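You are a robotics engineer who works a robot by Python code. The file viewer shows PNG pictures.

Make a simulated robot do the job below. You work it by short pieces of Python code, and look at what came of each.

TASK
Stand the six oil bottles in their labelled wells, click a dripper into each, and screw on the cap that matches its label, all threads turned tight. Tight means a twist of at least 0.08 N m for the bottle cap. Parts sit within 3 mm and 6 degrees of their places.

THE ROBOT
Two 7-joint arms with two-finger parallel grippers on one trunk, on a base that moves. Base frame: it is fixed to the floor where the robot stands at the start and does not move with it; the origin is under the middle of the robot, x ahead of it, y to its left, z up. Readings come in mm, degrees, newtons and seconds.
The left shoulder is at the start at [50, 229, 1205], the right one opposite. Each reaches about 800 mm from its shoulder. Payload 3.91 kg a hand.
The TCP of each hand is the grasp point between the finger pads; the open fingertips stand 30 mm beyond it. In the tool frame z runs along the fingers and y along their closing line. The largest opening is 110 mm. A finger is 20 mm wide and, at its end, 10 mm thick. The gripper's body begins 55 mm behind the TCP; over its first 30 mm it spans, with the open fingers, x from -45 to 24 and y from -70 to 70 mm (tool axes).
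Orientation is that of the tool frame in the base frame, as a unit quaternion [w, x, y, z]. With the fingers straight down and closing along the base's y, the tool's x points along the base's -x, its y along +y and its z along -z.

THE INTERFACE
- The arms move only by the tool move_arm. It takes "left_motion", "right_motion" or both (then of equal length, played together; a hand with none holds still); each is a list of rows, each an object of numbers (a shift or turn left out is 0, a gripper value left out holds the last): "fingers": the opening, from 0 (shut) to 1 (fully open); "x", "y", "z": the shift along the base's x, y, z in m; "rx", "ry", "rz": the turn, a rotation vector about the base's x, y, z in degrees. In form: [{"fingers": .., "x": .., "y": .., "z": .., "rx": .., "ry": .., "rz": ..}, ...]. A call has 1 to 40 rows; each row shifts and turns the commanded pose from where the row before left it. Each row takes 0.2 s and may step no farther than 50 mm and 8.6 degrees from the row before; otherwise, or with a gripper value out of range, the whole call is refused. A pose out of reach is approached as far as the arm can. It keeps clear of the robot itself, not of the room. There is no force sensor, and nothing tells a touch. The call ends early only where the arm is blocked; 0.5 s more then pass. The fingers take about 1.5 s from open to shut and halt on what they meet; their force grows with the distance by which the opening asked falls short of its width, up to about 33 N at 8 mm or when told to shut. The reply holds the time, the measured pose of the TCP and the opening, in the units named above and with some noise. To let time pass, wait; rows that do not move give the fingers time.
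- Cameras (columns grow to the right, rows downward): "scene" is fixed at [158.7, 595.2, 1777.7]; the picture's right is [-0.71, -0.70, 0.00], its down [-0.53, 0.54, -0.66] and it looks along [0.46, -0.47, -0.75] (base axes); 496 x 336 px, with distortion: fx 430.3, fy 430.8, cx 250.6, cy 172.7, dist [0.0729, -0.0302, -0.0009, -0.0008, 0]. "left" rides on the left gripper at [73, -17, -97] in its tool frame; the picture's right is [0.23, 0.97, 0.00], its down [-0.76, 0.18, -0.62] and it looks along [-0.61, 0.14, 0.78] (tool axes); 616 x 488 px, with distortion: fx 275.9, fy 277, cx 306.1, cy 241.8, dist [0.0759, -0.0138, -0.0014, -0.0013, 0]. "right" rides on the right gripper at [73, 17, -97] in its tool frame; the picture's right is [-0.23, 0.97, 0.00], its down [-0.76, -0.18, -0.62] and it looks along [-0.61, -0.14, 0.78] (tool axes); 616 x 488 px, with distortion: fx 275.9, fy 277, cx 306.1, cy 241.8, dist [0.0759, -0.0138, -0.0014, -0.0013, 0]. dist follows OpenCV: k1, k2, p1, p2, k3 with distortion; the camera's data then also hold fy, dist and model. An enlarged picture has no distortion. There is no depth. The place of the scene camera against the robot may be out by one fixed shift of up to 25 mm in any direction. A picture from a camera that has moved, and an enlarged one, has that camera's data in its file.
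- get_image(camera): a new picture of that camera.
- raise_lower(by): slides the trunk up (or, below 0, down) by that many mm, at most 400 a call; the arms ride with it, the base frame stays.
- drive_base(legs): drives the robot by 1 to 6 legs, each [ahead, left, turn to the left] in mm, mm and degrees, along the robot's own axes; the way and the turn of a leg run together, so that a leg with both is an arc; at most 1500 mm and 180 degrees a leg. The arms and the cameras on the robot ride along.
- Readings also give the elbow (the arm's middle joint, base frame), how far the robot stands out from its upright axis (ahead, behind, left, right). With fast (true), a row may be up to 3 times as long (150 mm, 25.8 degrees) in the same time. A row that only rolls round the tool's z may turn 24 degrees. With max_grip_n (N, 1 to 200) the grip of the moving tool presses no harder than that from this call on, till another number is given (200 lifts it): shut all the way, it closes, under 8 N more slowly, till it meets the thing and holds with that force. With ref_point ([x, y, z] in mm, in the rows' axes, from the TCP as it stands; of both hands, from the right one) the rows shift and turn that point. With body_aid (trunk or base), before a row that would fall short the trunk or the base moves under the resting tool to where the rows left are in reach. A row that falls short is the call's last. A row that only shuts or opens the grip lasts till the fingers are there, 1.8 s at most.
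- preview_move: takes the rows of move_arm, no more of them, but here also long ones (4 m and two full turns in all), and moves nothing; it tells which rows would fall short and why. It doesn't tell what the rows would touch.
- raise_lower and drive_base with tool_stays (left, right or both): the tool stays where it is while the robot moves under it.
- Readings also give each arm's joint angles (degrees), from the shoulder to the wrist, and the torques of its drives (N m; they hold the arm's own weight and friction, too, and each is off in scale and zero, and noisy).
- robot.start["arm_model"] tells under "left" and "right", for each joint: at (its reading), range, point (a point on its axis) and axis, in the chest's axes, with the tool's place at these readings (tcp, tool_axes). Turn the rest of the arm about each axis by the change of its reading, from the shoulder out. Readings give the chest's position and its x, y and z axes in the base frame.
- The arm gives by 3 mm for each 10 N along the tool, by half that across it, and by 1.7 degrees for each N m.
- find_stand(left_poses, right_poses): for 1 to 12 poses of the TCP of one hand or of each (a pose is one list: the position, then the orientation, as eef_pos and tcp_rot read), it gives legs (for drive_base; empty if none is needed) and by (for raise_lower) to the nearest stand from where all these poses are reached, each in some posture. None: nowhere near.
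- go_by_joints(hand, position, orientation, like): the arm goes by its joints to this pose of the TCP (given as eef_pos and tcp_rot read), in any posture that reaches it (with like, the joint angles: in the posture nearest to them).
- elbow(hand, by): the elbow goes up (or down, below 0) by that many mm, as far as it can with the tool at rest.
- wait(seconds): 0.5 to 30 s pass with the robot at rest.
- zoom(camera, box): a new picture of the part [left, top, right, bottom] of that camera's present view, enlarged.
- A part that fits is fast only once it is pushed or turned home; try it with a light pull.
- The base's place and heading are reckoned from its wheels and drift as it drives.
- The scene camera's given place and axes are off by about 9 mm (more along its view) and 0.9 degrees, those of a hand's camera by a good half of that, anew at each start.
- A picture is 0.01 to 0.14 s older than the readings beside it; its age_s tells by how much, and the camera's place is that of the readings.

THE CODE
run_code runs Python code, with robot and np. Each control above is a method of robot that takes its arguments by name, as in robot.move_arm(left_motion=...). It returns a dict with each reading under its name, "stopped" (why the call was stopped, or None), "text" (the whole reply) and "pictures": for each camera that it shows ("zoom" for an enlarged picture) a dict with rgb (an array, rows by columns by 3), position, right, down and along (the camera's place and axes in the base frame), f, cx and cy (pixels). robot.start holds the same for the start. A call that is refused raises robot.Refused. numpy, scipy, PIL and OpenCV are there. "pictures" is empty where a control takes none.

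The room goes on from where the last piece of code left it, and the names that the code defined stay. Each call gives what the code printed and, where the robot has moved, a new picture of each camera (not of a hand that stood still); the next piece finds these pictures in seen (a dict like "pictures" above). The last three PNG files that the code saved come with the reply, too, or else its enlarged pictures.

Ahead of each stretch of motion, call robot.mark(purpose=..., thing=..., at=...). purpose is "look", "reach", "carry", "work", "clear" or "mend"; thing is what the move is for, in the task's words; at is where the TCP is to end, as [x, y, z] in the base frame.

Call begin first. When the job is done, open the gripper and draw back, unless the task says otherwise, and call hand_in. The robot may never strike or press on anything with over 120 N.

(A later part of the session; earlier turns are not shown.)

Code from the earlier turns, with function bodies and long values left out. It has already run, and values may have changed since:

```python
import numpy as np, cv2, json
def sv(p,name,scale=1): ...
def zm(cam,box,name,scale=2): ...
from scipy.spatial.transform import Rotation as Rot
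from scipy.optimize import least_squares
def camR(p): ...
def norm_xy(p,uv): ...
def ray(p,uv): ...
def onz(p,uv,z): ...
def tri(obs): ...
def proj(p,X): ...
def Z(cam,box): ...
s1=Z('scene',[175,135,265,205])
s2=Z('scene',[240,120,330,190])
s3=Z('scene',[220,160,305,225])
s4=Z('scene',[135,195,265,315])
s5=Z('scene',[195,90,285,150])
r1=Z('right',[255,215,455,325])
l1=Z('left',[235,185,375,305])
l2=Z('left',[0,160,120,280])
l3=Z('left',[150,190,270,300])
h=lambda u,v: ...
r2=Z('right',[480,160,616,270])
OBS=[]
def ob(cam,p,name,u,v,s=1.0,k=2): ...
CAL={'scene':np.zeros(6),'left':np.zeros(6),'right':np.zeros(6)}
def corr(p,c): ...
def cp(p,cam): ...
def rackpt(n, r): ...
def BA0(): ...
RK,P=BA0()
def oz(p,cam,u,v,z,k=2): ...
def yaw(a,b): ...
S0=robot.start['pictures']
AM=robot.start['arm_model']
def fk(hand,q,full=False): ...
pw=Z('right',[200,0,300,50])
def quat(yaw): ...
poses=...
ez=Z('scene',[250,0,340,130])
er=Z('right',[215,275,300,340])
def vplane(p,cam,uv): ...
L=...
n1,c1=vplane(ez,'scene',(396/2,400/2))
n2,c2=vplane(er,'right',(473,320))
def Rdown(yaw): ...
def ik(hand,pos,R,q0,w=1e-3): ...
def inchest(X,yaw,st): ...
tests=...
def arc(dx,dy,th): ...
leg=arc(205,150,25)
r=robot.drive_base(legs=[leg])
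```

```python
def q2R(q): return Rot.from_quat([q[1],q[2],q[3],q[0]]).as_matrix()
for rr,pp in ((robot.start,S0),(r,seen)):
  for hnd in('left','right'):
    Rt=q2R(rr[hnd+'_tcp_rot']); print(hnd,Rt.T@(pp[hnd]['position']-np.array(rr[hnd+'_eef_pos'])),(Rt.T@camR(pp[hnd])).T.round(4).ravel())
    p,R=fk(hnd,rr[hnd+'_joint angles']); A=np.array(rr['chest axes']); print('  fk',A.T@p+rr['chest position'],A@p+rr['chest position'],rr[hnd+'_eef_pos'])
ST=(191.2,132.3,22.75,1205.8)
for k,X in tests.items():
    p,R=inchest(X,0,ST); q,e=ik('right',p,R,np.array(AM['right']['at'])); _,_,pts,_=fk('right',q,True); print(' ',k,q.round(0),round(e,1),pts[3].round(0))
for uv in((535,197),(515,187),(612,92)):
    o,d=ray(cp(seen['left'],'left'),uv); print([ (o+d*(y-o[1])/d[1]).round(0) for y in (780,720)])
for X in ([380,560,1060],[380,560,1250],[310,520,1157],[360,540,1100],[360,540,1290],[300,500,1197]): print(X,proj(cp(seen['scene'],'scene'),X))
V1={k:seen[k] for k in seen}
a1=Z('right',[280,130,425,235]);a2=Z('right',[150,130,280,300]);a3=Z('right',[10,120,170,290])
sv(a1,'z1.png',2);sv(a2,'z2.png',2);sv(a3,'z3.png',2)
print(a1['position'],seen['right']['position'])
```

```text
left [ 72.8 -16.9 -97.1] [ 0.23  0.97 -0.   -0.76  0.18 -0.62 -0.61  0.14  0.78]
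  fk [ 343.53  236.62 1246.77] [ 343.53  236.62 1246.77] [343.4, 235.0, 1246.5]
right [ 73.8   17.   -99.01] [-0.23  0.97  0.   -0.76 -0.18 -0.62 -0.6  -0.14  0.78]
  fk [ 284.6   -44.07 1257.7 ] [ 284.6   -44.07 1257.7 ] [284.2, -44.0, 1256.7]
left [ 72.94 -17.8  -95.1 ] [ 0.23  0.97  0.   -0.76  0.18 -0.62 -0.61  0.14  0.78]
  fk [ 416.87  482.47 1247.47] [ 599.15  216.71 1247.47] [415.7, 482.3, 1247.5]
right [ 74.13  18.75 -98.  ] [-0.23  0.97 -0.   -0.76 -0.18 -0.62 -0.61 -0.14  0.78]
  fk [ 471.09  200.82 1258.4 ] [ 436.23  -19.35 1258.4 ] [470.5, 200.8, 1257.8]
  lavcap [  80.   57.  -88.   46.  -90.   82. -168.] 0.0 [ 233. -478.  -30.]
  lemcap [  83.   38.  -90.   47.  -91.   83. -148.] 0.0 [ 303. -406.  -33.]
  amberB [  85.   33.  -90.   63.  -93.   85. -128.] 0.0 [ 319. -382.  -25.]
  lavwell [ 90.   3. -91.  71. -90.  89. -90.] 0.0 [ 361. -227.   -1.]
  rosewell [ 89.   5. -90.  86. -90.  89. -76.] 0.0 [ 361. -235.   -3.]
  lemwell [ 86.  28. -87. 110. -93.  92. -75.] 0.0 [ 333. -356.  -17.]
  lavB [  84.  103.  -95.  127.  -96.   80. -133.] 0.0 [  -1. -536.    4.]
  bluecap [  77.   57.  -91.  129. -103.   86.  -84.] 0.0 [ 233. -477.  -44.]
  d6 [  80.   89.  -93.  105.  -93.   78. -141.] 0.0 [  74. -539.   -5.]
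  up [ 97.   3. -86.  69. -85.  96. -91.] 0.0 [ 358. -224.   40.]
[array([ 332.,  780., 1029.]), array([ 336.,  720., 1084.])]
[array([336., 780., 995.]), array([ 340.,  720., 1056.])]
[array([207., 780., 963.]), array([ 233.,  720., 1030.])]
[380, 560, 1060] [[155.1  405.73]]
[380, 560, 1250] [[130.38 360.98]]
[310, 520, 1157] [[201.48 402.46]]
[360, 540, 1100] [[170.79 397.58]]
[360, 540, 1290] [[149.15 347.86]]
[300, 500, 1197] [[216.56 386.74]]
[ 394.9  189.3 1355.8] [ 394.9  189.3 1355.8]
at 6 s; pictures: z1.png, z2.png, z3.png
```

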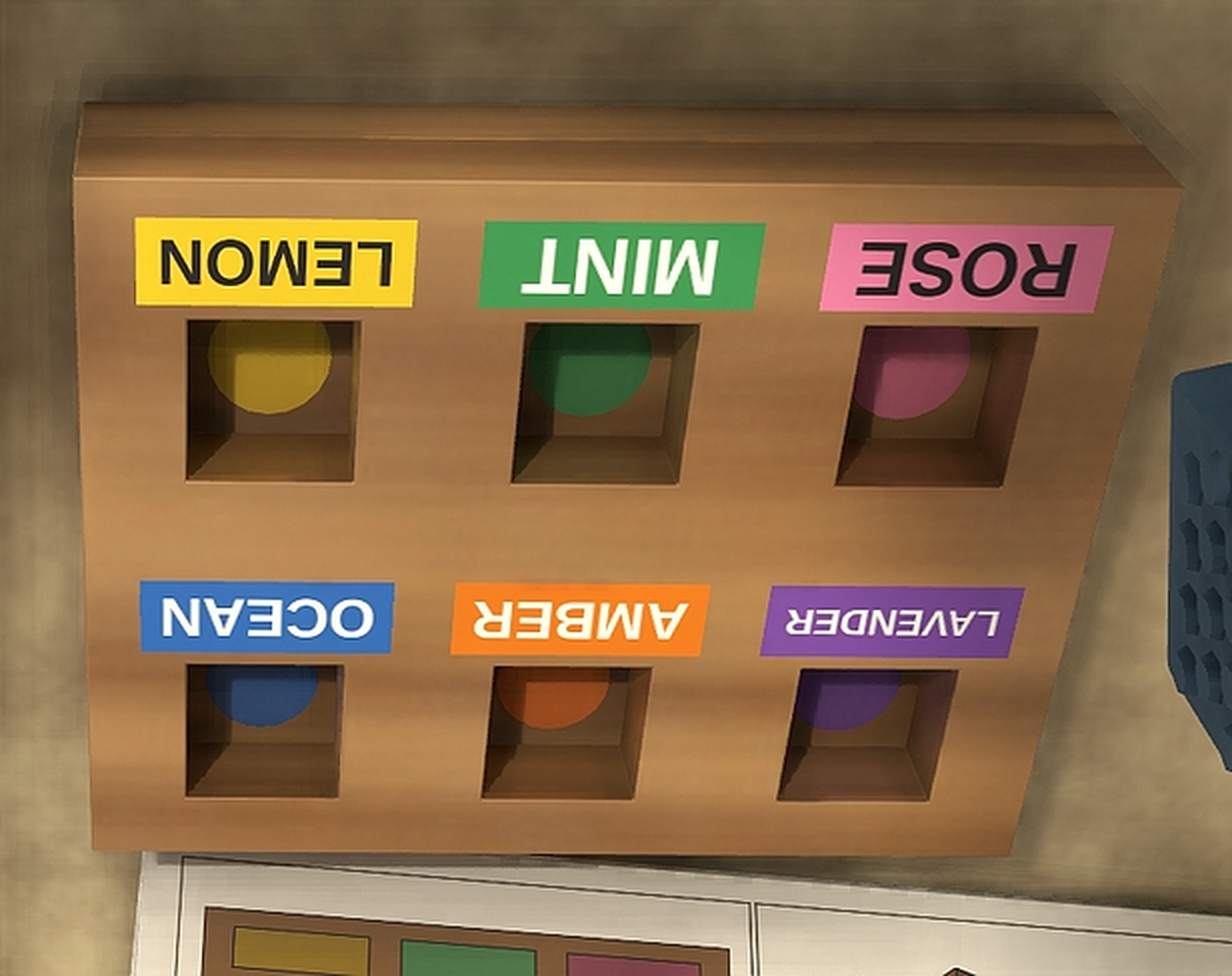

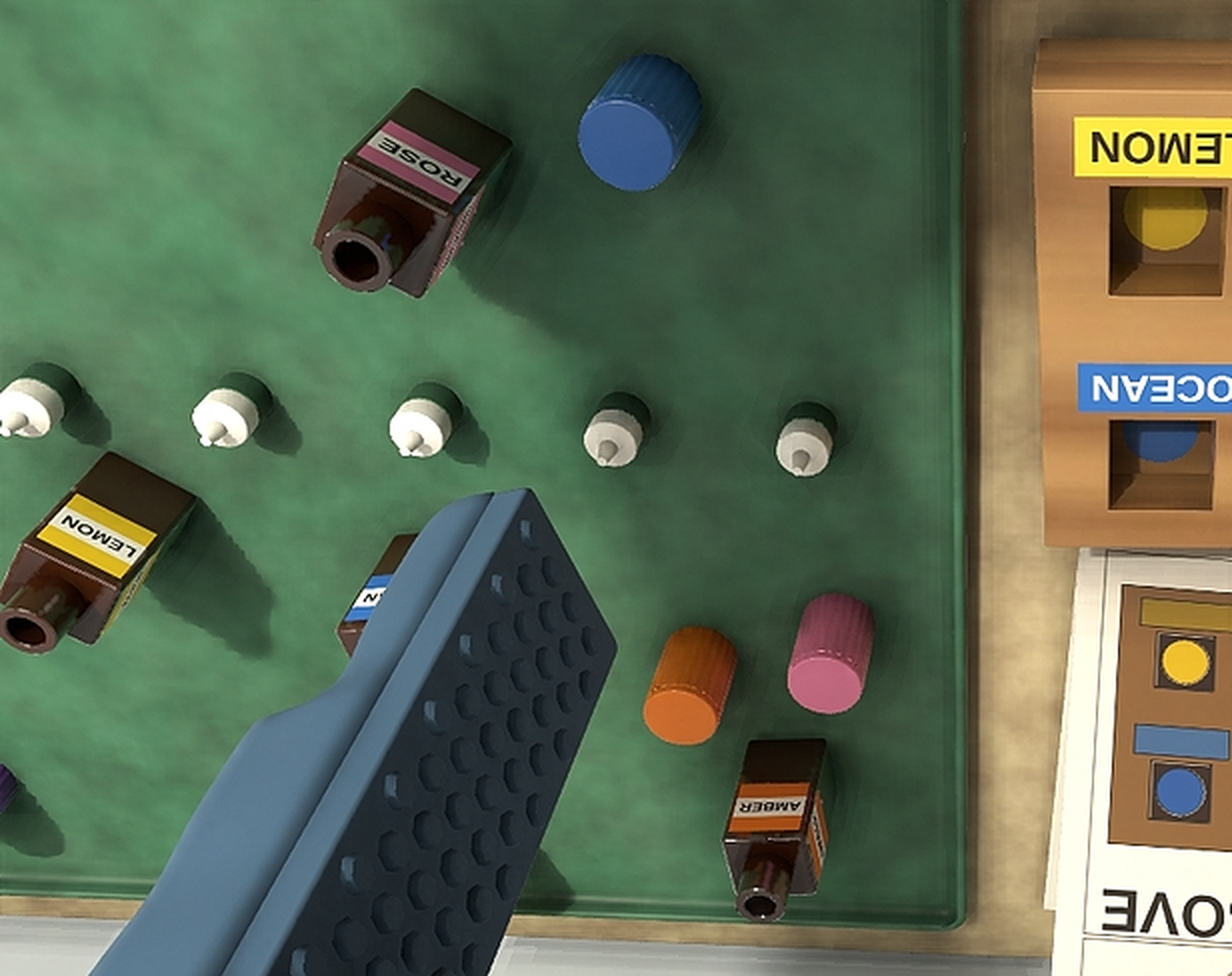

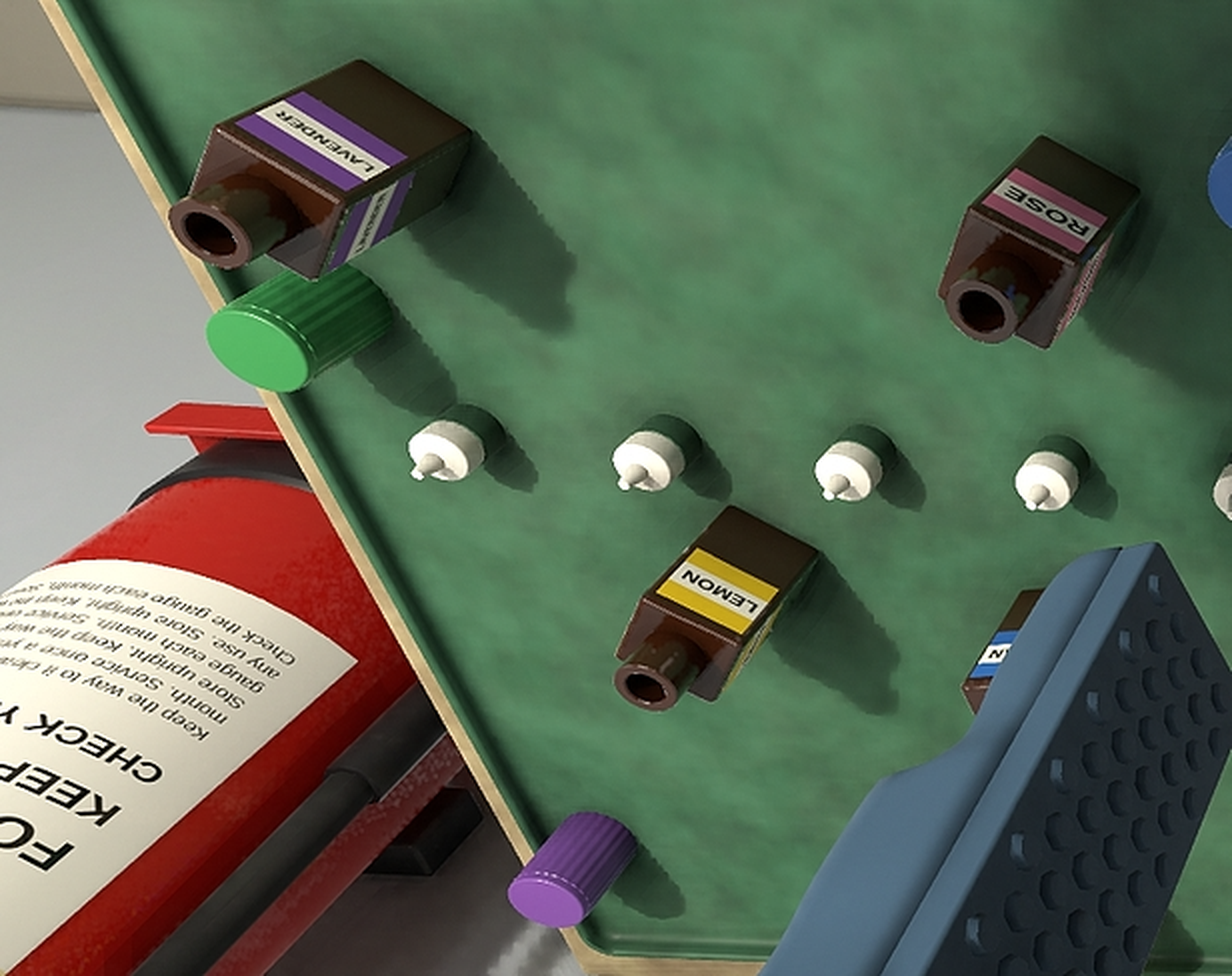

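```python
lib=r'''
import numpy as np, cv2
from scipy.spatial.transform import Rotation as Rot
from scipy.ndimage import map_coordinates
from PIL import Image
PV={};PM={};PS={}
def par(n,v,s,m=None): PV[n]=float(v);PM[n]=float(v if m is None else m);PS[n]=float(s)
def rv(a,b,c): return cv2.Rodrigues(np.radians(np.array([a,b,c],float)))[0]
def Rz(a):
    c,s=np.cos(np.radians(a)),np.sin(np.radians(a)); return np.array([[c,-s,0],[s,c,0],[0,0,1.]])
def ortho(R):
    U,_,Vt=np.linalg.svd(R); return U@Vt
def _camR(p): return ortho(np.array([p['right'],p['down'],p['along']]).T)
VIEWS={};OBJ={};MOUNT={}
S6=['x','y','z','a','b','c']
def view_T(vn):
    v=VIEWS[vn]; t=v['t'];R=v['R']
    if v['cam']!='scene':
        g=[PV[vn+'.'+k] for k in S6]; t=t+g[:3]; R=rv(*g[3:])@R
    if v.get('ep0'):
        E=Rz(PV['ep.c']); t=E@t+[PV['ep.x'],PV['ep.y'],0];R=E@R
    return t,R
def cam_T(vn):
    v=VIEWS[vn];c=v['cam']; t,R=view_T(vn)
    if c!='scene':
        mt,mR=MOUNT[c]; t=t+R@mt;R=R@mR
    g=[PV[c+'.'+k] for k in S6]
    return t+R@g[:3],R@rv(*g[3:])
def view_par(vn):
    v=VIEWS[vn];c=v['cam']
    return [c+'.'+k for k in S6+['f']]+([vn+'.'+k for k in S6] if c!='scene' else [])+(['ep.x','ep.y','ep.c'] if v.get('ep0') else [])
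FL=np.diag([-1.,1,-1])
def obj_T(on,vn=None):
    o=OBJ[on]; x,y,z,a,b,c=[PV[k] if isinstance(k,str) else k for k in o['p']]
    t=np.array([x,y,z]);R=rv(a,b,0)@Rz(c)
    if o.get('held'):
        tt,tR=view_T(vn); tR=tR@FL; t=tt+tR@t;R=tR@R
    return t,R
def lin(d): return sum(np.array(v,float)*(PV[k] if k!='1' else 1.) for k,v in d.items())
def add(*ds):
    o={}
    for d in ds:
        for k,v in d.items(): o[k]=o.get(k,0)+np.array(v,float)
    return o
def line(p0,p1,tag,n=10,m=.12):
    ts=np.linspace(m,1-m,n)[:,None]
    C={k:(1-ts)*np.array(p0.get(k,[0,0,0]),float)+ts*np.array(p1.get(k,[0,0,0]),float) for k in set(p0)|set(p1)}
    T=lin(p1)-lin(p0); return C,np.tile(T/np.linalg.norm(T),(n,1)),tag
def circ(rk,zd,tag,n=36,a0=0,a1=360):
    a=np.radians(np.linspace(a0,a1,n,endpoint=False)); C={k:np.tile(np.array(v,float),(n,1)) for k,v in zd.items()}
    C[rk]=C.get(rk,0)+np.c_[np.cos(a),np.sin(a),0*a]; return C,np.c_[-np.sin(a),np.cos(a),0*a],tag
def sil(rk,z0,z1,cl,tag,n=8):
    ph=np.arctan2(cl[1],cl[0]); da=np.arccos(min(1,PV[rk]/np.hypot(cl[0],cl[1]))); out=[]
    for s in(-1,1):
        u={rk:[np.cos(ph+s*da),np.sin(ph+s*da),0]}; out.append(line(add(u,z0),add(u,z1),tag,n))
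    return out
def rect(c,u,v,tag,n=(8,8),m=.12):
    neg=lambda d:{k:-np.array(x,float) for k,x in d.items()}
    P=[add(c,neg(u),neg(v)),add(c,u,neg(v)),add(c,u,v),add(c,neg(u),v)]
    return [line(P[i],P[(i+1)%4],tag,n[i%2],m) for i in range(4)]
zk=lambda k,s=1:{k:[0,0,s]}
def prims(tp,cl):
    L=[]
    if tp=='rack':
        for i in range(6):
            c={'px':[i//3-.5,0,0],'py':[0,i%3-1,0]}
            L+=rect(c,{'w':[.5,0,0]},{'w':[0,.5,0]},'well')
            L+=rect(add(c,{'lo':[-1,0,0],'lz':[0,0,1]}),{'lh':[.5,0,0]},{'lw':[0,.5,0]},'label',(5,10))
    if tp=='bottle':
        L+=[circ('nr',zk('bn'),'neck'),circ('br',zk('bn'),'bore')]
        for k in range(4):
            n=Rz(90*k)@[1.,0,0];t=Rz(90*k)@[0,1.,0]
            cs=(cl-n*PV['bw']/2-[0,0,35])@n/np.linalg.norm(cl-[0,0,35])
            if cs>0.17:
                L+=rect({'bw':n/2,'blo':n,'blz':[0,0,1]},{'blw':t/2},{'blh':[0,0,.5]},'blabel',(10,6))
                L+=[line({'bw':n/2+s1*t/2,'blo':n,'blz':[0,0,1],'bwh':[0,0,s2*.5]},{'bw':n/2-s1*t/2,'blo':n,'blz':[0,0,1],'bwh':[0,0,s2*.5]},'bwhite',10,.15) for s1,s2 in((1,1),(1,-1))]
            if cs>0.03: L+=[line({'bw':n/2+t/2},{'bw':n/2-t/2},'foot',10)]
        vis=[(cl@(Rz(90*k)@[1.,0,0]))>PV['bw']/2 for k in range(4)]
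        for k in range(4):
            if vis[k]!=vis[(k+1)%4]:
                u=Rz(90*k)@[.5,.5,0]; L+=[line({'bws':u},{'bws':u,'bh':[0,0,.55]},'side',8)]
            if not vis[k]:
                n=Rz(90*k)@[1.,0,0];t=Rz(90*k)@[0,1.,0]; L+=[line({'bws':n/2+t/2,'bh':[0,0,1]},{'bws':n/2-t/2,'bh':[0,0,1]},'shoulder',10)]
    if tp=='cap':
        ph=np.degrees(np.arctan2(cl[1],cl[0]))
        L+=[circ('ct',zk('ch'),'ctop',24,ph+100,ph+260),circ('cr',{},'cfoot',24,ph-75,ph+75)]+sil('cr',{},zk('ch',.9),cl,'cside',12)
    if tp=='drip':
        ph=np.degrees(np.arctan2(cl[1],cl[0]))
        L+=[circ('fr',zk('fh'),'ftop',24,ph+95,ph+265),circ('fr',{},'ffoot',24,ph-80,ph+80)]+sil('fr',{},zk('fh'),cl,'fside',5)
    return L
def solids(tp):
    if tp=='rack': return [('b',[-PV['px']/2-42,-97,-41],[PV['px']/2+30,97,-.3])]
    if tp=='bottle': w=PV['bw']/2-.7; return [('b',[-w,-w,.5],[w,w,PV['bh']-.7]),('c',PV['nr']-.3,PV['bh']-1,PV['bn']-.3)]
    if tp=='cap': return [('c',PV['cr']-.7,.3,PV['ch']-.5)]
    if tp=='drip': return [('c',PV['fr']-.3,.3,PV['fh']-.3),('c',2.6,PV['fh'],PV['fh']+9)]
def hit(s,o,X):
    d=X-o; t0=np.zeros(len(X));t1=np.ones(len(X))
    def slab(i,a,b):
        dd=np.where(np.abs(d[:,i])<1e-9,1e-9,d[:,i]); u=(a-o[i])/dd;v=(b-o[i])/dd; return np.minimum(u,v),np.maximum(u,v)
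    if s[0]=='b':
        for i in range(3):
            u,v=slab(i,s[1][i],s[2][i]);t0=np.maximum(t0,u);t1=np.minimum(t1,v)
    else:
        u,v=slab(2,s[2],s[3]);t0=np.maximum(t0,u);t1=np.minimum(t1,v)
        A=d[:,0]**2+d[:,1]**2;B=d[:,0]*o[0]+d[:,1]*o[1];C=o[0]**2+o[1]**2-s[1]**2;D=B*B-A*C
        sq=np.sqrt(np.maximum(D,0));t0=np.maximum(t0,(-B-sq)/A);t1=np.minimum(t1,(-B+sq)/A);t1[D<=0]=-1
    return t0<t1
def grow(s,g):
    return ('b',np.array(s[1])-g,np.array(s[2])+g) if s[0]=='b' else ('c',s[1]+g,s[2]-g,s[3]+g)
def hidden(vn,on,X):
    v=VIEWS[vn];o,_=cam_T(vn);H=np.zeros(len(X),bool)
    for n in set(v['objs'])|{on}:
        t,R=obj_T(n,vn)
        for s in solids(OBJ[n]['type']):
            if n!=on and OBJ[n]['type']!='rack': s=grow(s,1.5)
            H|=hit(s,R.T@(o-t),(X-t)@R)
    if v['cam']!='scene':
        t,R=view_T(vn);h=v['open']/2;ss=[('b',[-47,-75,-90],[30,75,-52])]
        for sg in(-1,1):
            for(xx,th,z0,z1) in((12,13,-60,32),(14,21,-60,0)):
                a,b=sorted((sg*(h-1),sg*(h+th))); ss.append(('b',[-xx,a,z0],[xx,b,z1]))
        for s in ss: H|=hit(s,R.T@(o-t),(X-t)@R)
    return H
def pix(pic,vn,X):
    t,R=cam_T(vn);c=(X-t)@R; f=pic['f']*(1+PV[VIEWS[vn]['cam']+'.f']/100)
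    return c[:,:2]/c[:,2:]*f+[pic['cx'],pic['cy']],c[:,2]
def gX(g):
    t,R=obj_T(g['obj'],g['view']); return sum(C*(PV[k] if k!='1' else 1.) for k,C in g['C'].items())@R.T+t
def search(g,rng,thr=3.):
    vn,on,pic=g['view'],g['obj'],g['pic']; t,R=obj_T(on,vn); o,_=cam_T(vn)
    L=[l for l in prims(OBJ[on]['type'],R.T@(o-t)) if l[2] not in g.get('skip',())]
    keys=set().union(*[set(l[0]) for l in L])
    g['C']={k:np.vstack([l[0].get(k,np.zeros_like(l[1])) for l in L]) for k in keys}
    T=np.vstack([l[1] for l in L])@R.T; tags=np.array(sum([[l[2]]*len(l[1]) for l in L],[]))
    X=gX(g); u,dep=pix(pic,vn,X); tt=pix(pic,vn,X+.1*T)[0]-u; tt/=np.linalg.norm(tt,axis=1)[:,None]; nn=np.c_[-tt[:,1],tt[:,0]]
    ppm=pic['f']/np.median(dep); rp=max(2.5,rng*ppm)
    im=pic.get('sm')
    if im is None: im=pic['sm']=cv2.GaussianBlur((np.sqrt(pic['rgb']/255.)*255).astype(np.float32),(0,0),.9)
    Hh,W=im.shape[:2]
    ok=~hidden(vn,on,X)&(u[:,0]>rp+3)&(u[:,0]<W-rp-4)&(u[:,1]>rp+3)&(u[:,1]<Hh-rp-4)
    s=np.arange(-np.ceil(rp)-1,np.ceil(rp)+1.01,.5); prof=0
    offs=np.array([-2,-1,0,1,2])*min(1.5,max(.6,ppm*.15))
    for k in offs:
        Q=u[:,None]+s[None,:,None]*nn[:,None]+k*tt[:,None]
        prof=prof+np.stack([map_coordinates(im[...,c],[Q[...,1],Q[...,0]],order=1,mode='nearest') for c in range(3)],-1)/len(offs)
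    G=np.linalg.norm(prof[:,2:]-prof[:,:-2],axis=2);s=s[1:-1]
    pk=np.zeros_like(G,bool);pk[:,1:-1]=(G[:,1:-1]>=G[:,2:])&(G[:,1:-1]>G[:,:-2])
    sc=np.where(pk,G*np.exp(-.5*(s/rp/.8)**2),0); i=np.clip(sc.argmax(1),1,len(s)-2);ar=np.arange(len(u))
    a,b,c=G[ar,i-1],G[ar,i],G[ar,i+1]; d=s[i]+.5*np.clip(.5*(a-c)/np.minimum(a-2*b+c,-1e-6),-1,1)
    ok&=(sc.max(1)>0)&(b>thr)
    g['C']={k:v[ok] for k,v in g['C'].items()};g['m']=(u+d[:,None]*nn)[ok];g['n']=nn[ok];g['tags']=tags[ok];g['ppm']=ppm
    g['sig']=max(.6,.12*ppm); g['rng']=rp
def gres(g):
    if 'pts' in g: return ((pix(g['pic'],g['view'],gX(g))[0]-g['m'])/g['sig']).ravel()
    return ((pix(g['pic'],g['view'],gX(g))[0]-g['m'])*g['n']).sum(1)/g['sig']
def gpar(g): return view_par(g['view'])+[k for k in OBJ[g['obj']]['p'] if isinstance(k,str)]+[k for k in g['C'] if k!='1']
def solve(gs,free,it=3,c=1.5,wt=.3):
    gs=[g for g in gs if len(g['m'])]
    fr=sorted({k for g in gs for k in gpar(g) if free(k)}); ix={k:i for i,k in enumerate(fr)}
    for _ in range(it):
        A=np.diag([1/PS[k]**2 for k in fr]);b=np.array([(PM[k]-PV[k])/PS[k]**2 for k in fr])
        for g in gs:
            r=gres(g);ks=[k for k in set(gpar(g)) if k in ix];J=np.zeros((len(r),len(ks)))
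            for j,k in enumerate(ks):
                PV[k]+=1e-3;J[:,j]=(gres(g)-r)/1e-3;PV[k]-=1e-3
            w=wt/(1+(r/c)**2);ii=[ix[k] for k in ks]
            A[np.ix_(ii,ii)]+=J.T@(J*w[:,None]);b[ii]-=J.T@(w*r)
        d=np.linalg.solve(A,b)
        for k in fr: PV[k]+=d[ix[k]]
    return dict(zip(fr,np.sqrt(np.diag(np.linalg.inv(A)))))
def fit(gs,free,rngs=(3,2,1.2,.7,.5)):
    for rg in rngs:
        for g in gs:
            if 'pts' not in g: search(g,rg)
        sd=solve(gs,free,it=3,c=max(1.,rg*2))
    return sd
def overlay(gs,k=2):
    pic=gs[0]['pic'];im=cv2.resize(pic['rgb'],None,fx=k,fy=k,interpolation=cv2.INTER_CUBIC)
    for g in gs:
        if not len(g['m']): continue
        u=pix(pic,g['view'],gX(g))[0];r=gres(g)
        if 'pts' in g: r=np.zeros(len(u))
        for p,rr in zip(u,r): cv2.circle(im,tuple(int(round(x*16)) for x in(p+.5)*k-.5),24,(0,255,255) if abs(rr)<2 else(255,0,0),-1,cv2.LINE_AA,4)
    return im
def stats(g):
    r=gres(g)*g['sig']/g['ppm']; return '%s/%s n=%d med=%.2f in=%.2f'%(g['view'],g['obj'],len(r),np.median(np.abs(r)) if len(r) else 0,np.mean(np.abs(r)<.3) if len(r) else 0)
def backz(pic,vn,uv,z):
    t,R=cam_T(vn);f=pic['f']*(1+PV[VIEWS[vn]['cam']+'.f']/100);d=R@[(uv[0]-pic['cx'])/f,(uv[1]-pic['cy'])/f,1.];return t+d*(z-t[2])/d[2]
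'''
open('vis.py','w').write(lib); exec(lib)
# nominal mounts from the given camera data
Rt=q2R(robot.start['left_tcp_rot'])
ml=np.mean([q2R(rr['left_tcp_rot']).T@camR(pp['left']) for rr,pp in((robot.start,S0),(r,V1))],0)
mr=np.mean([q2R(rr['right_tcp_rot']).T@camR(pp['right']) for rr,pp in((robot.start,S0),(r,V1))],0)
print(np.round(ml.T,4).tolist(),np.round(mr.T,4).tolist())
MOUNT['left']=(np.array([73,-17,-97.]),ortho(ml));MOUNT['right']=(np.array([73,17,-97.]),ortho(mr))
for c in('scene','left','right'):
    sg=[13,13,15,.55,.55,.55] if c=='scene' else [2.5,2.5,3,.3,.3,.3]
    for k,v,s in zip(S6,CAL[c],sg): par(c+'.'+k,v,s,0)
    par(c+'.f',0,.1)
par('ep.x',0,4);par('ep.y',0,4);par('ep.c',0,.5)
def addview(vn,cam,pic,rd=None,ep0=False,objs=(),sg=.55):
    if cam=='scene':
        VIEWS[vn]=dict(cam=cam,t=np.array(pic['position'],float),R=_camR(pic),ep0=ep0,objs=list(objs));return
    mt,mR=MOUNT[cam];R1=_camR(pic)@mR.T;R2=q2R(rd[cam+'_tcp_rot']);R=ortho(R1+R2)
    t=(pic['position']-R@mt+np.array(rd[cam+'_eef_pos']))/2
    VIEWS[vn]=dict(cam=cam,t=t,R=R,ep0=ep0,objs=list(objs),open=rd[cam+'_opening'],rd={k:v for k,v in rd.items() if k not in('pictures','text')},campos=pic['position']-R@mt)
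    for k in S6: par(vn+'.'+k,0,sg if k in 'xyz' else .07)
addview('sc','scene',S0['scene'],ep0=True);addview('r0','right',S0['right'],robot.start,True);addview('l0','left',S0['left'],robot.start,True)
addview('r1','right',V1['right'],r);addview('l1','left',V1['left'],r)
# label geometry
def loc(X): return Rz(-RK[3])@(X-RK[:3])
print([loc(backz(l1,'l0',h(*uv),RK[2])) for uv in((230,243),(463,258),(461,319),(231,305))],[loc(P[k]) for k in('rFR','rBL')])
for uv in((779,320),(717,360),(722,374),(722,396),(727,409)):
    t,R=cam_T('r0');d=R@[(h(*uv)[0]-r1['cx'])/r1['f'],(h(*uv)[1]-r1['cy'])/r1['f'],1]; n=Rz(70+90)@[1,0,0]; X=t+d*((P['rosefoot']-t)@n)/(d@n); print(uv,X)
print(backz(a1,'r1',h(186,320),RK[2]),rackpt('lemonFR',RK),backz(a2,'r1',h(355,262),970.2),P['Brose'])
```

```text
[[0.2277, 0.9737, 0.0], [-0.7614, 0.1781, -0.6234], [-0.607, 0.1419, 0.782]] [[-0.2272, 0.9738, 0.0002], [-0.7626, -0.1778, -0.622], [-0.6057, -0.1414, 0.7831]]
[array([-70.85, -86.55,   0.  ]), array([-70.77, -36.5 ,   0.  ]), array([-54.64, -36.4 ,   0.  ]), array([-54.59, -86.84,   0.  ])] [array([-77.6 , -97.24,  -0.02]), array([65.26, 97.75, -0.02])]
(779, 320) [596.41  41.89 898.77]
(717, 360) [587.54  17.51 923.31]
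(722, 374) [587.65  17.81 930.26]
(722, 396) [586.93  15.83 941.26]
(727, 409) [587.07  16.23 947.39]
[565.68 211.05 938.05] [567.22 210.5  938.05] [603.94  22.85 970.2 ] [604.27  22.4  970.16]
at 6 s; pictures: none, as the robot has not moved
```

```python
for k,v,s in [('px',71.84,2),('py',61.8,2),('w',31.76,1),('lo',26.8,1),('lh',16.2,1),('lw',50.1,1),('lz',.2,.2),('zr',938.05,5),('zm',899.3,5),('zd',909,5),
  ('bw',29.2,1),('bws',28.8,1),('bh',52,2),('bn',70.9,2),('nr',8.8,.5),('br',5.3,.5),('blo',.2,.2),('blz',36,2),('blw',26,2),('blh',24,2),('bwh',11,2),
  ('cr',12.7,.5),('ct',12.5,.5),('ch',34.2,2),('fr',8.3,.5),('fh',8.5,2)]: par(k,v,s)
def newobj(n,tp,x,y,z,yaw=0.,sxy=5,syaw=5):
    par(n+'.x',x,sxy);par(n+'.y',y,sxy)
    if tp in('rack','bottle'): par(n+'.c',yaw,syaw)
    OBJ[n]=dict(type=tp,p=[n+'.x',n+'.y',z,0.,0.,n+'.c' if tp in('rack','bottle') else 0.])
newobj('rack','rack',RK[0],RK[1],'zr',RK[3])
for n,yw in dict(amber=10.4,ocean=14,lemon=-30.3,mint=-49,rose=-22,lav=-33).items():
    newobj('B'+n,'bottle',*P['B'+n][:2],'zm',yw); newobj('C'+n,'cap',*P['C'+n][:2],'zm')
for i in range(1,7): newobj('d%d'%i,'drip',*P['d%d'%i][:2],'zd')
WORLD=set(OBJ)
for v in VIEWS.values(): v['objs']=list(WORLD)
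def inpic(pic,vn,on):
    u,dep=pix(pic,vn,obj_T(on,vn)[0][None]+[0,0,10]); H,W=pic['rgb'].shape[:2]; m=200 if on=='rack' else 10
    return dep[0]>0 and -m<u[0,0]<W+m and -m<u[0,1]<H+m
def groups(pic,vn,names=None): return [dict(view=vn,obj=on,pic=pic) for on in (names or VIEWS[vn]['objs']) if inpic(pic,vn,on)]
GS={}
for nm,pic,vn in [('s1',s1,'sc'),('s2',s2,'sc'),('s3',s3,'sc'),('s4',s4,'sc'),('s5',s5,'sc'),('r1',r1,'r0'),('r2',r2,'r0'),('l1',l1,'l0'),('l2',l2,'l0'),('l3',l3,'l0'),('a1',a1,'r1'),('a2',a2,'r1'),('a3',a3,'r1')]:
    GS[nm]=[g for g in groups(pic,vn) if not(g['obj']=='rack' and nm in('s1','s2','s3','s5','r1','l2','a3'))]
# first: the new view's offset from hand-picked points
OBJ['O']=dict(type='pt',p=[0.]*6)
def ptobs(pic,vn,name,uv,X0=None,sig=.7):
    if name+'.x' not in PV:
        for k,v in zip('xyz',X0): par(name+'.'+k,v,20)
    return dict(view=vn,obj='O',pic=pic,pts=True,m=np.array([uv]),sig=sig,ppm=1,C={name+'.x':np.array([[1.,0,0]]),name+'.y':np.array([[0,1.,0]]),name+'.z':np.array([[0,0,1.]])})
PT=[]
for cam,p,uv,n,s in OBS:
    if n[0] in 'gd' or n in('rFR','rFL','rBL','rBR','rFLb','rFRb'): PT.append(ptobs(p,{'scene':'sc','left':'l0','right':'r0'}[cam],'p_'+n,uv,P[n],s*.7))
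for n,p,uv in [('rFR',a1,(73,177)),('rFL',a1,(1184,187)),('rBL',a1,(1010,856)),('rBR',a1,(93,850)),('rFLb',a1,(1113,113)),('rFRb',a1,(86,102)),('d1',a2,(798,471)),('d2',a2,(603,462)),('d3',a2,(407,453)),('d4',a3,(829,496)),('d5',a3,(624,485)),('d6',a3,(418,475))]:
    PT.append(ptobs(p,'r1','p_'+n,h(*uv)))
solve(PT,lambda k:k.startswith('ep.') or k.startswith('r1.'),it=5,c=10); print([PV['ep.'+k] for k in 'xyc'])
E=Rz(PV['ep.c'])
ALL=sum(GS.values(),[])
import time;t0=time.time()
solve(PT,lambda k:k.startswith('ep.') or k.startswith('r1.') or k.startswith('p_'),it=5,c=10); print([PV['ep.'+k] for k in 'xyc'])
for n in WORLD:
    X=Rz(PV['ep.c'])@[PV[n+'.x'],PV[n+'.y'],0]+[PV['ep.x'],PV['ep.y'],0]; PV[n+'.x']=PM[n+'.x']=X[0];PV[n+'.y']=PM[n+'.y']=X[1]
sd=fit(ALL+PT,lambda k:True,rngs=(2,1.5,1,.8)); print(time.time()-t0)
def show(keys,sd=None): print({k:(round(PV[k],2),round(float(sd[k]),2)) if sd and k in sd else round(PV[k],2) for k in keys})
SHAPE=[k for k in PV if '.' not in k]
show(SHAPE,sd); show([c+'.'+k for c in('right','scene','left') for k in S6+['f']]+['ep.x','ep.y','ep.c'],sd)
for n in sorted(WORLD): show([k for k in OBJ[n]['p'] if isinstance(k,str) and '.' in k],sd)
sv(overlay(GS['a3']),'z1.png');sv(overlay(GS['s1']),'z2.png');sv(overlay(GS['a2']),'z3.png')
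```

```text
[np.float64(-0.05293690538219755), np.float64(0.12236480525147933), np.float64(-0.007192854709312214)]
[np.float64(-1.1855029395497367), np.float64(-1.0160028807518153), np.float64(0.1718126152860747)]
12.58523964881897
{'px': (np.float64(71.93), 0.22), 'py': (np.float64(61.89), 0.19), 'w': (np.float64(31.9), 0.11), 'lo': (np.float64(26.8), 0.11), 'lh': (np.float64(15.98), 0.07), 'lw': (np.float64(49.91), 0.17), 'lz': (np.float64(0.43), 0.11), 'zr': (np.float64(938.32), 1.71), 'zm': (np.float64(899.22), 1.78), 'zd': (np.float64(908.78), 1.77), 'bw': (np.float64(28.99), 0.17), 'bws': (np.float64(28.6), 0.11), 'bh': (np.float64(52.02), 0.22), 'bn': (np.float64(70.69), 0.24), 'nr': (np.float64(8.55), 0.04), 'br': (np.float64(5.26), 0.04), 'blo': (np.float64(0.57), 0.08), 'blz': (np.float64(36.97), 0.16), 'blw': (np.float64(25.14), 0.11), 'blh': (np.float64(24.24), 0.12), 'bwh': (np.float64(9.87), 0.1), 'cr': (np.float64(12.9), 0.05), 'ct': (np.float64(12.4), 0.11), 'ch': (np.float64(34.93), 0.2), 'fr': (np.float64(8.03), 0.04), 'fh': (np.float64(8.32), 0.14)}
{'right.x': (np.float64(-0.36), 1.21), 'right.y': (np.float64(-1.6), 1.29), 'right.z': (np.float64(2.61), 1.69), 'right.a': (np.float64(0.3), 0.07), 'right.b': (np.float64(0.03), 0.11), 'right.c': (np.float64(0.2), 0.12), 'right.f': (np.float64(-0.01), 0.08), 'scene.x': (np.float64(1.29), 2.44), 'scene.y': (np.float64(-0.83), 1.72), 'scene.z': (np.float64(0.92), 3.36), 'scene.a': (np.float64(0.92), 0.05), 'scene.b': (np.float64(0.48), 0.11), 'scene.c': (np.float64(-0.28), 0.12), 'scene.f': (np.float64(0.0), 0.1), 'left.x': (np.float64(-0.29), 1.65), 'left.y': (np.float64(1.66), 1.57), 'left.z': (np.float64(-2.47), 1.75), 'left.a': (np.float64(-0.28), 0.1), 'left.b': (np.float64(0.33), 0.12), 'left.c': (np.float64(0.05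), 0.14), 'left.f': (np.float64(-0.04), 0.09), 'ep.x': (np.float64(-1.68), 1.34), 'ep.y': (np.float64(-0.85), 1.52), 'ep.c': (np.float64(0.16), 0.1)}
{'Bamber.x': (np.float64(829.43), 1.16), 'Bamber.y': (np.float64(130.57), 1.11), 'Bamber.c': (np.float64(11.41), 0.36)}
{'Blav.x': (np.float64(613.69), 1.16), 'Blav.y': (np.float64(-158.29), 1.22), 'Blav.c': (np.float64(-33.86), 0.25)}
{'Blemon.x': (np.float64(743.59), 1.12), 'Blemon.y': (np.float64(-89.88), 1.14), 'Blemon.c': (np.float64(-29.38), 0.26)}
{'Bmint.x': (np.float64(862.41), 1.25), 'Bmint.y': (np.float64(-45.97), 1.22), 'Bmint.c': (np.float64(-49.94), 0.49)}
{'Bocean.x': (np.float64(753.79), 1.06), 'Bocean.y': (np.float64(10.36), 1.05), 'Bocean.c': (np.float64(14.79), 0.33)}
{'Brose.x': (np.float64(603.65), 0.99), 'Brose.y': (np.float64(23.22), 0.99), 'Brose.c': (np.float64(-23.29), 0.25)}
{'Camber.x': (np.float64(779.27), 1.08), 'Camber.y': (np.float64(95.74), 1.04)}
{'Clav.x': (np.float64(885.62), 1.43), 'Clav.y': (np.float64(-175.99), 1.43)}
{'Clemon.x': (np.float64(889.85), 1.27), 'Clemon.y': (np.float64(18.17), 1.21)}
{'Cmint.x': (np.float64(668.6), 1.22), 'Cmint.y': (np.float64(-191.85), 1.29)}
{'Cocean.x': (np.float64(577.2), 0.99), 'Cocean.y': (np.float64(82.86), 0.97)}
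{'Crose.x': (np.float64(756.56), 1.07), 'Crose.y': (np.float64(144.02), 1.04)}
{'d1.x': (np.float64(676.79), 1.0), 'd1.y': (np.float64(130.63), 0.98)}
{'d2.x': (np.float64(683.13), 0.99), 'd2.y': (np.float64(71.03), 0.98)}
{'d3.x': (np.float64(689.39), 1.01), 'd3.y': (np.float64(11.44), 1.01)}
{'d4.x': (np.float64(695.75), 1.06), 'd4.y': (np.float64(-48.18), 1.07)}
{'d5.x': (np.float64(702.01), 1.12), 'd5.y': (np.float64(-107.79), 1.16)}
{'d6.x': (np.float64(708.41), 1.2), 'd6.y': (np.float64(-167.45), 1.27)}
{'rack.x': (np.float64(604.53), 1.14), 'rack.y': (np.float64(296.22), 1.14), 'rack.c': (np.float64(8.95), 0.15)}
at 6 s; pictures: z1.png, z2.png, z3.png
```

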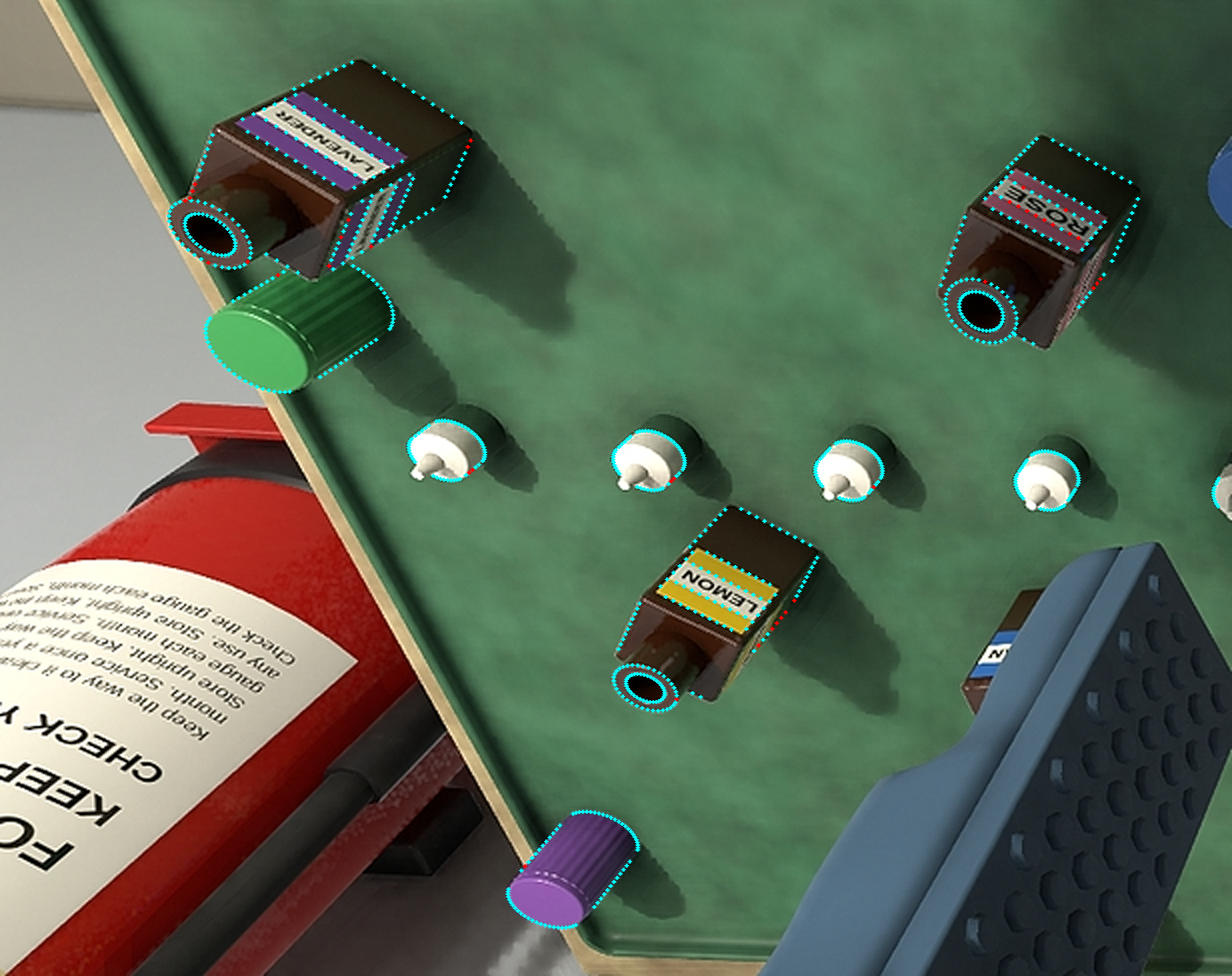

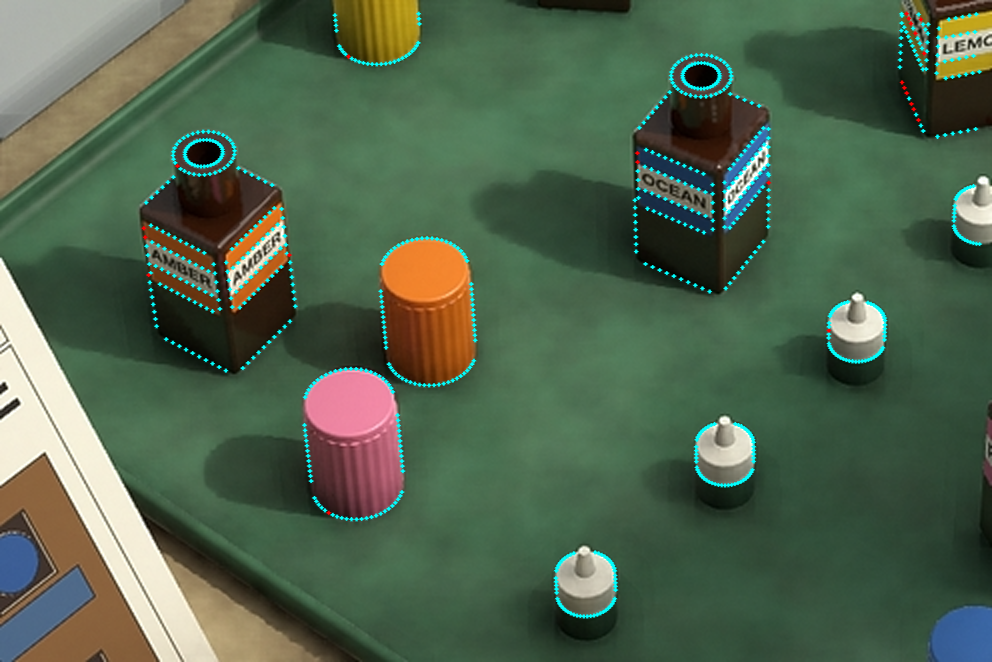

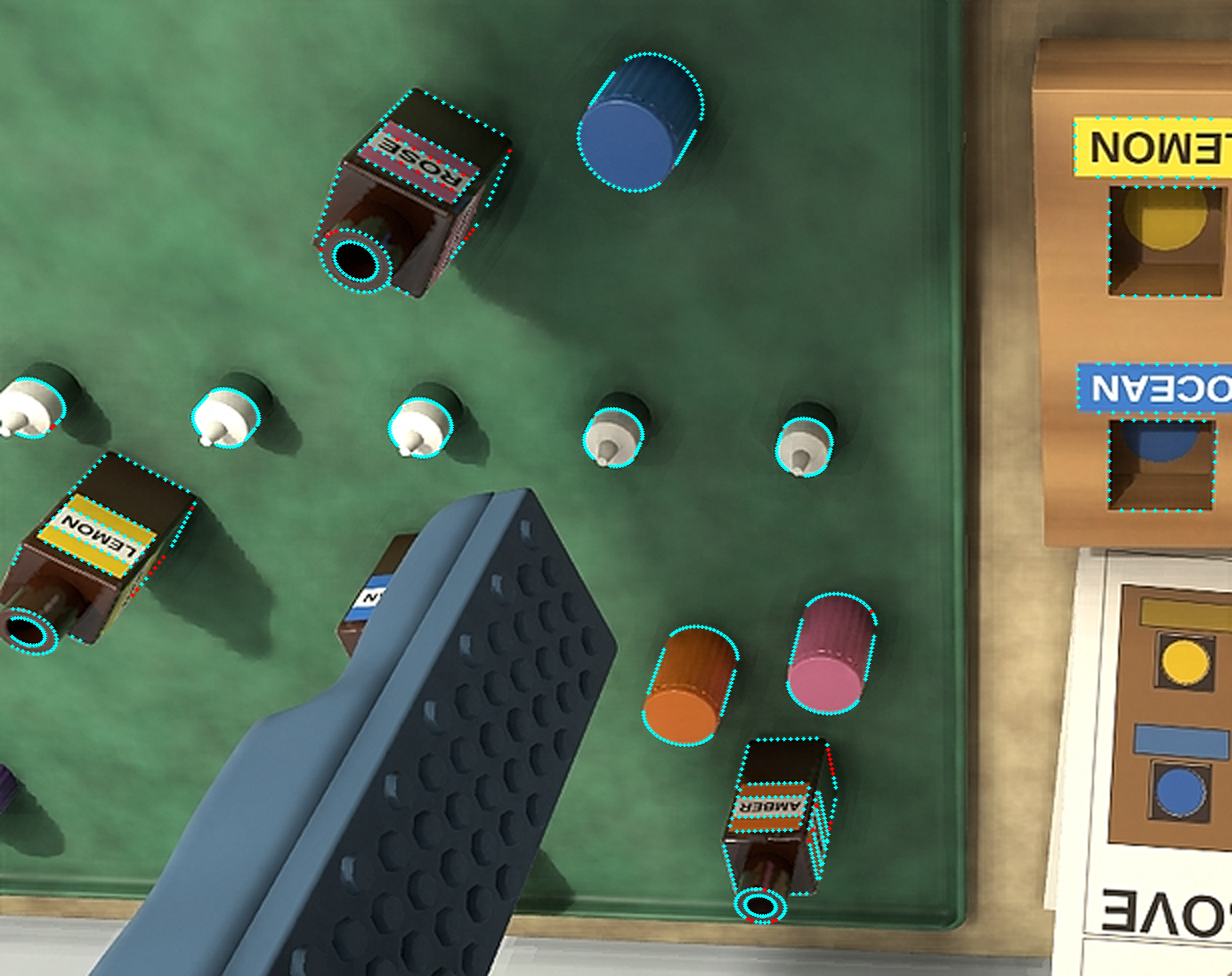

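```python
f1=Z('right',[140,205,243,287]);f2=Z('right',[400,155,503,237]);f3=Z('right',[270,215,400,325])
tt,tR=view_T('r1')
def mark_pts(pic,vn,X,k=2):
    im=cv2.resize(pic['rgb'],None,fx=k,fy=k,interpolation=cv2.INTER_CUBIC)
    for p in pix(pic,vn,np.array(X,float))[0]:
        if np.abs(p).max()<5000: cv2.circle(im,tuple(int(round(x*16)) for x in(p+.5)*k-.5),40,(255,0,0),-1,cv2.LINE_AA,4)
    return im
Xs=[tt+tR@np.array([x,y,z]) for x in(-10,10) for y in(-55,55) for z in(30,20,10,0)]
sv(mark_pts(f1,'r1',Xs),'z1.png');sv(mark_pts(f2,'r1',Xs),'z2.png');sv(f3,'z3.png',2)
```

```text
at 6 s; pictures: z1.png, z2.png, z3.png
```

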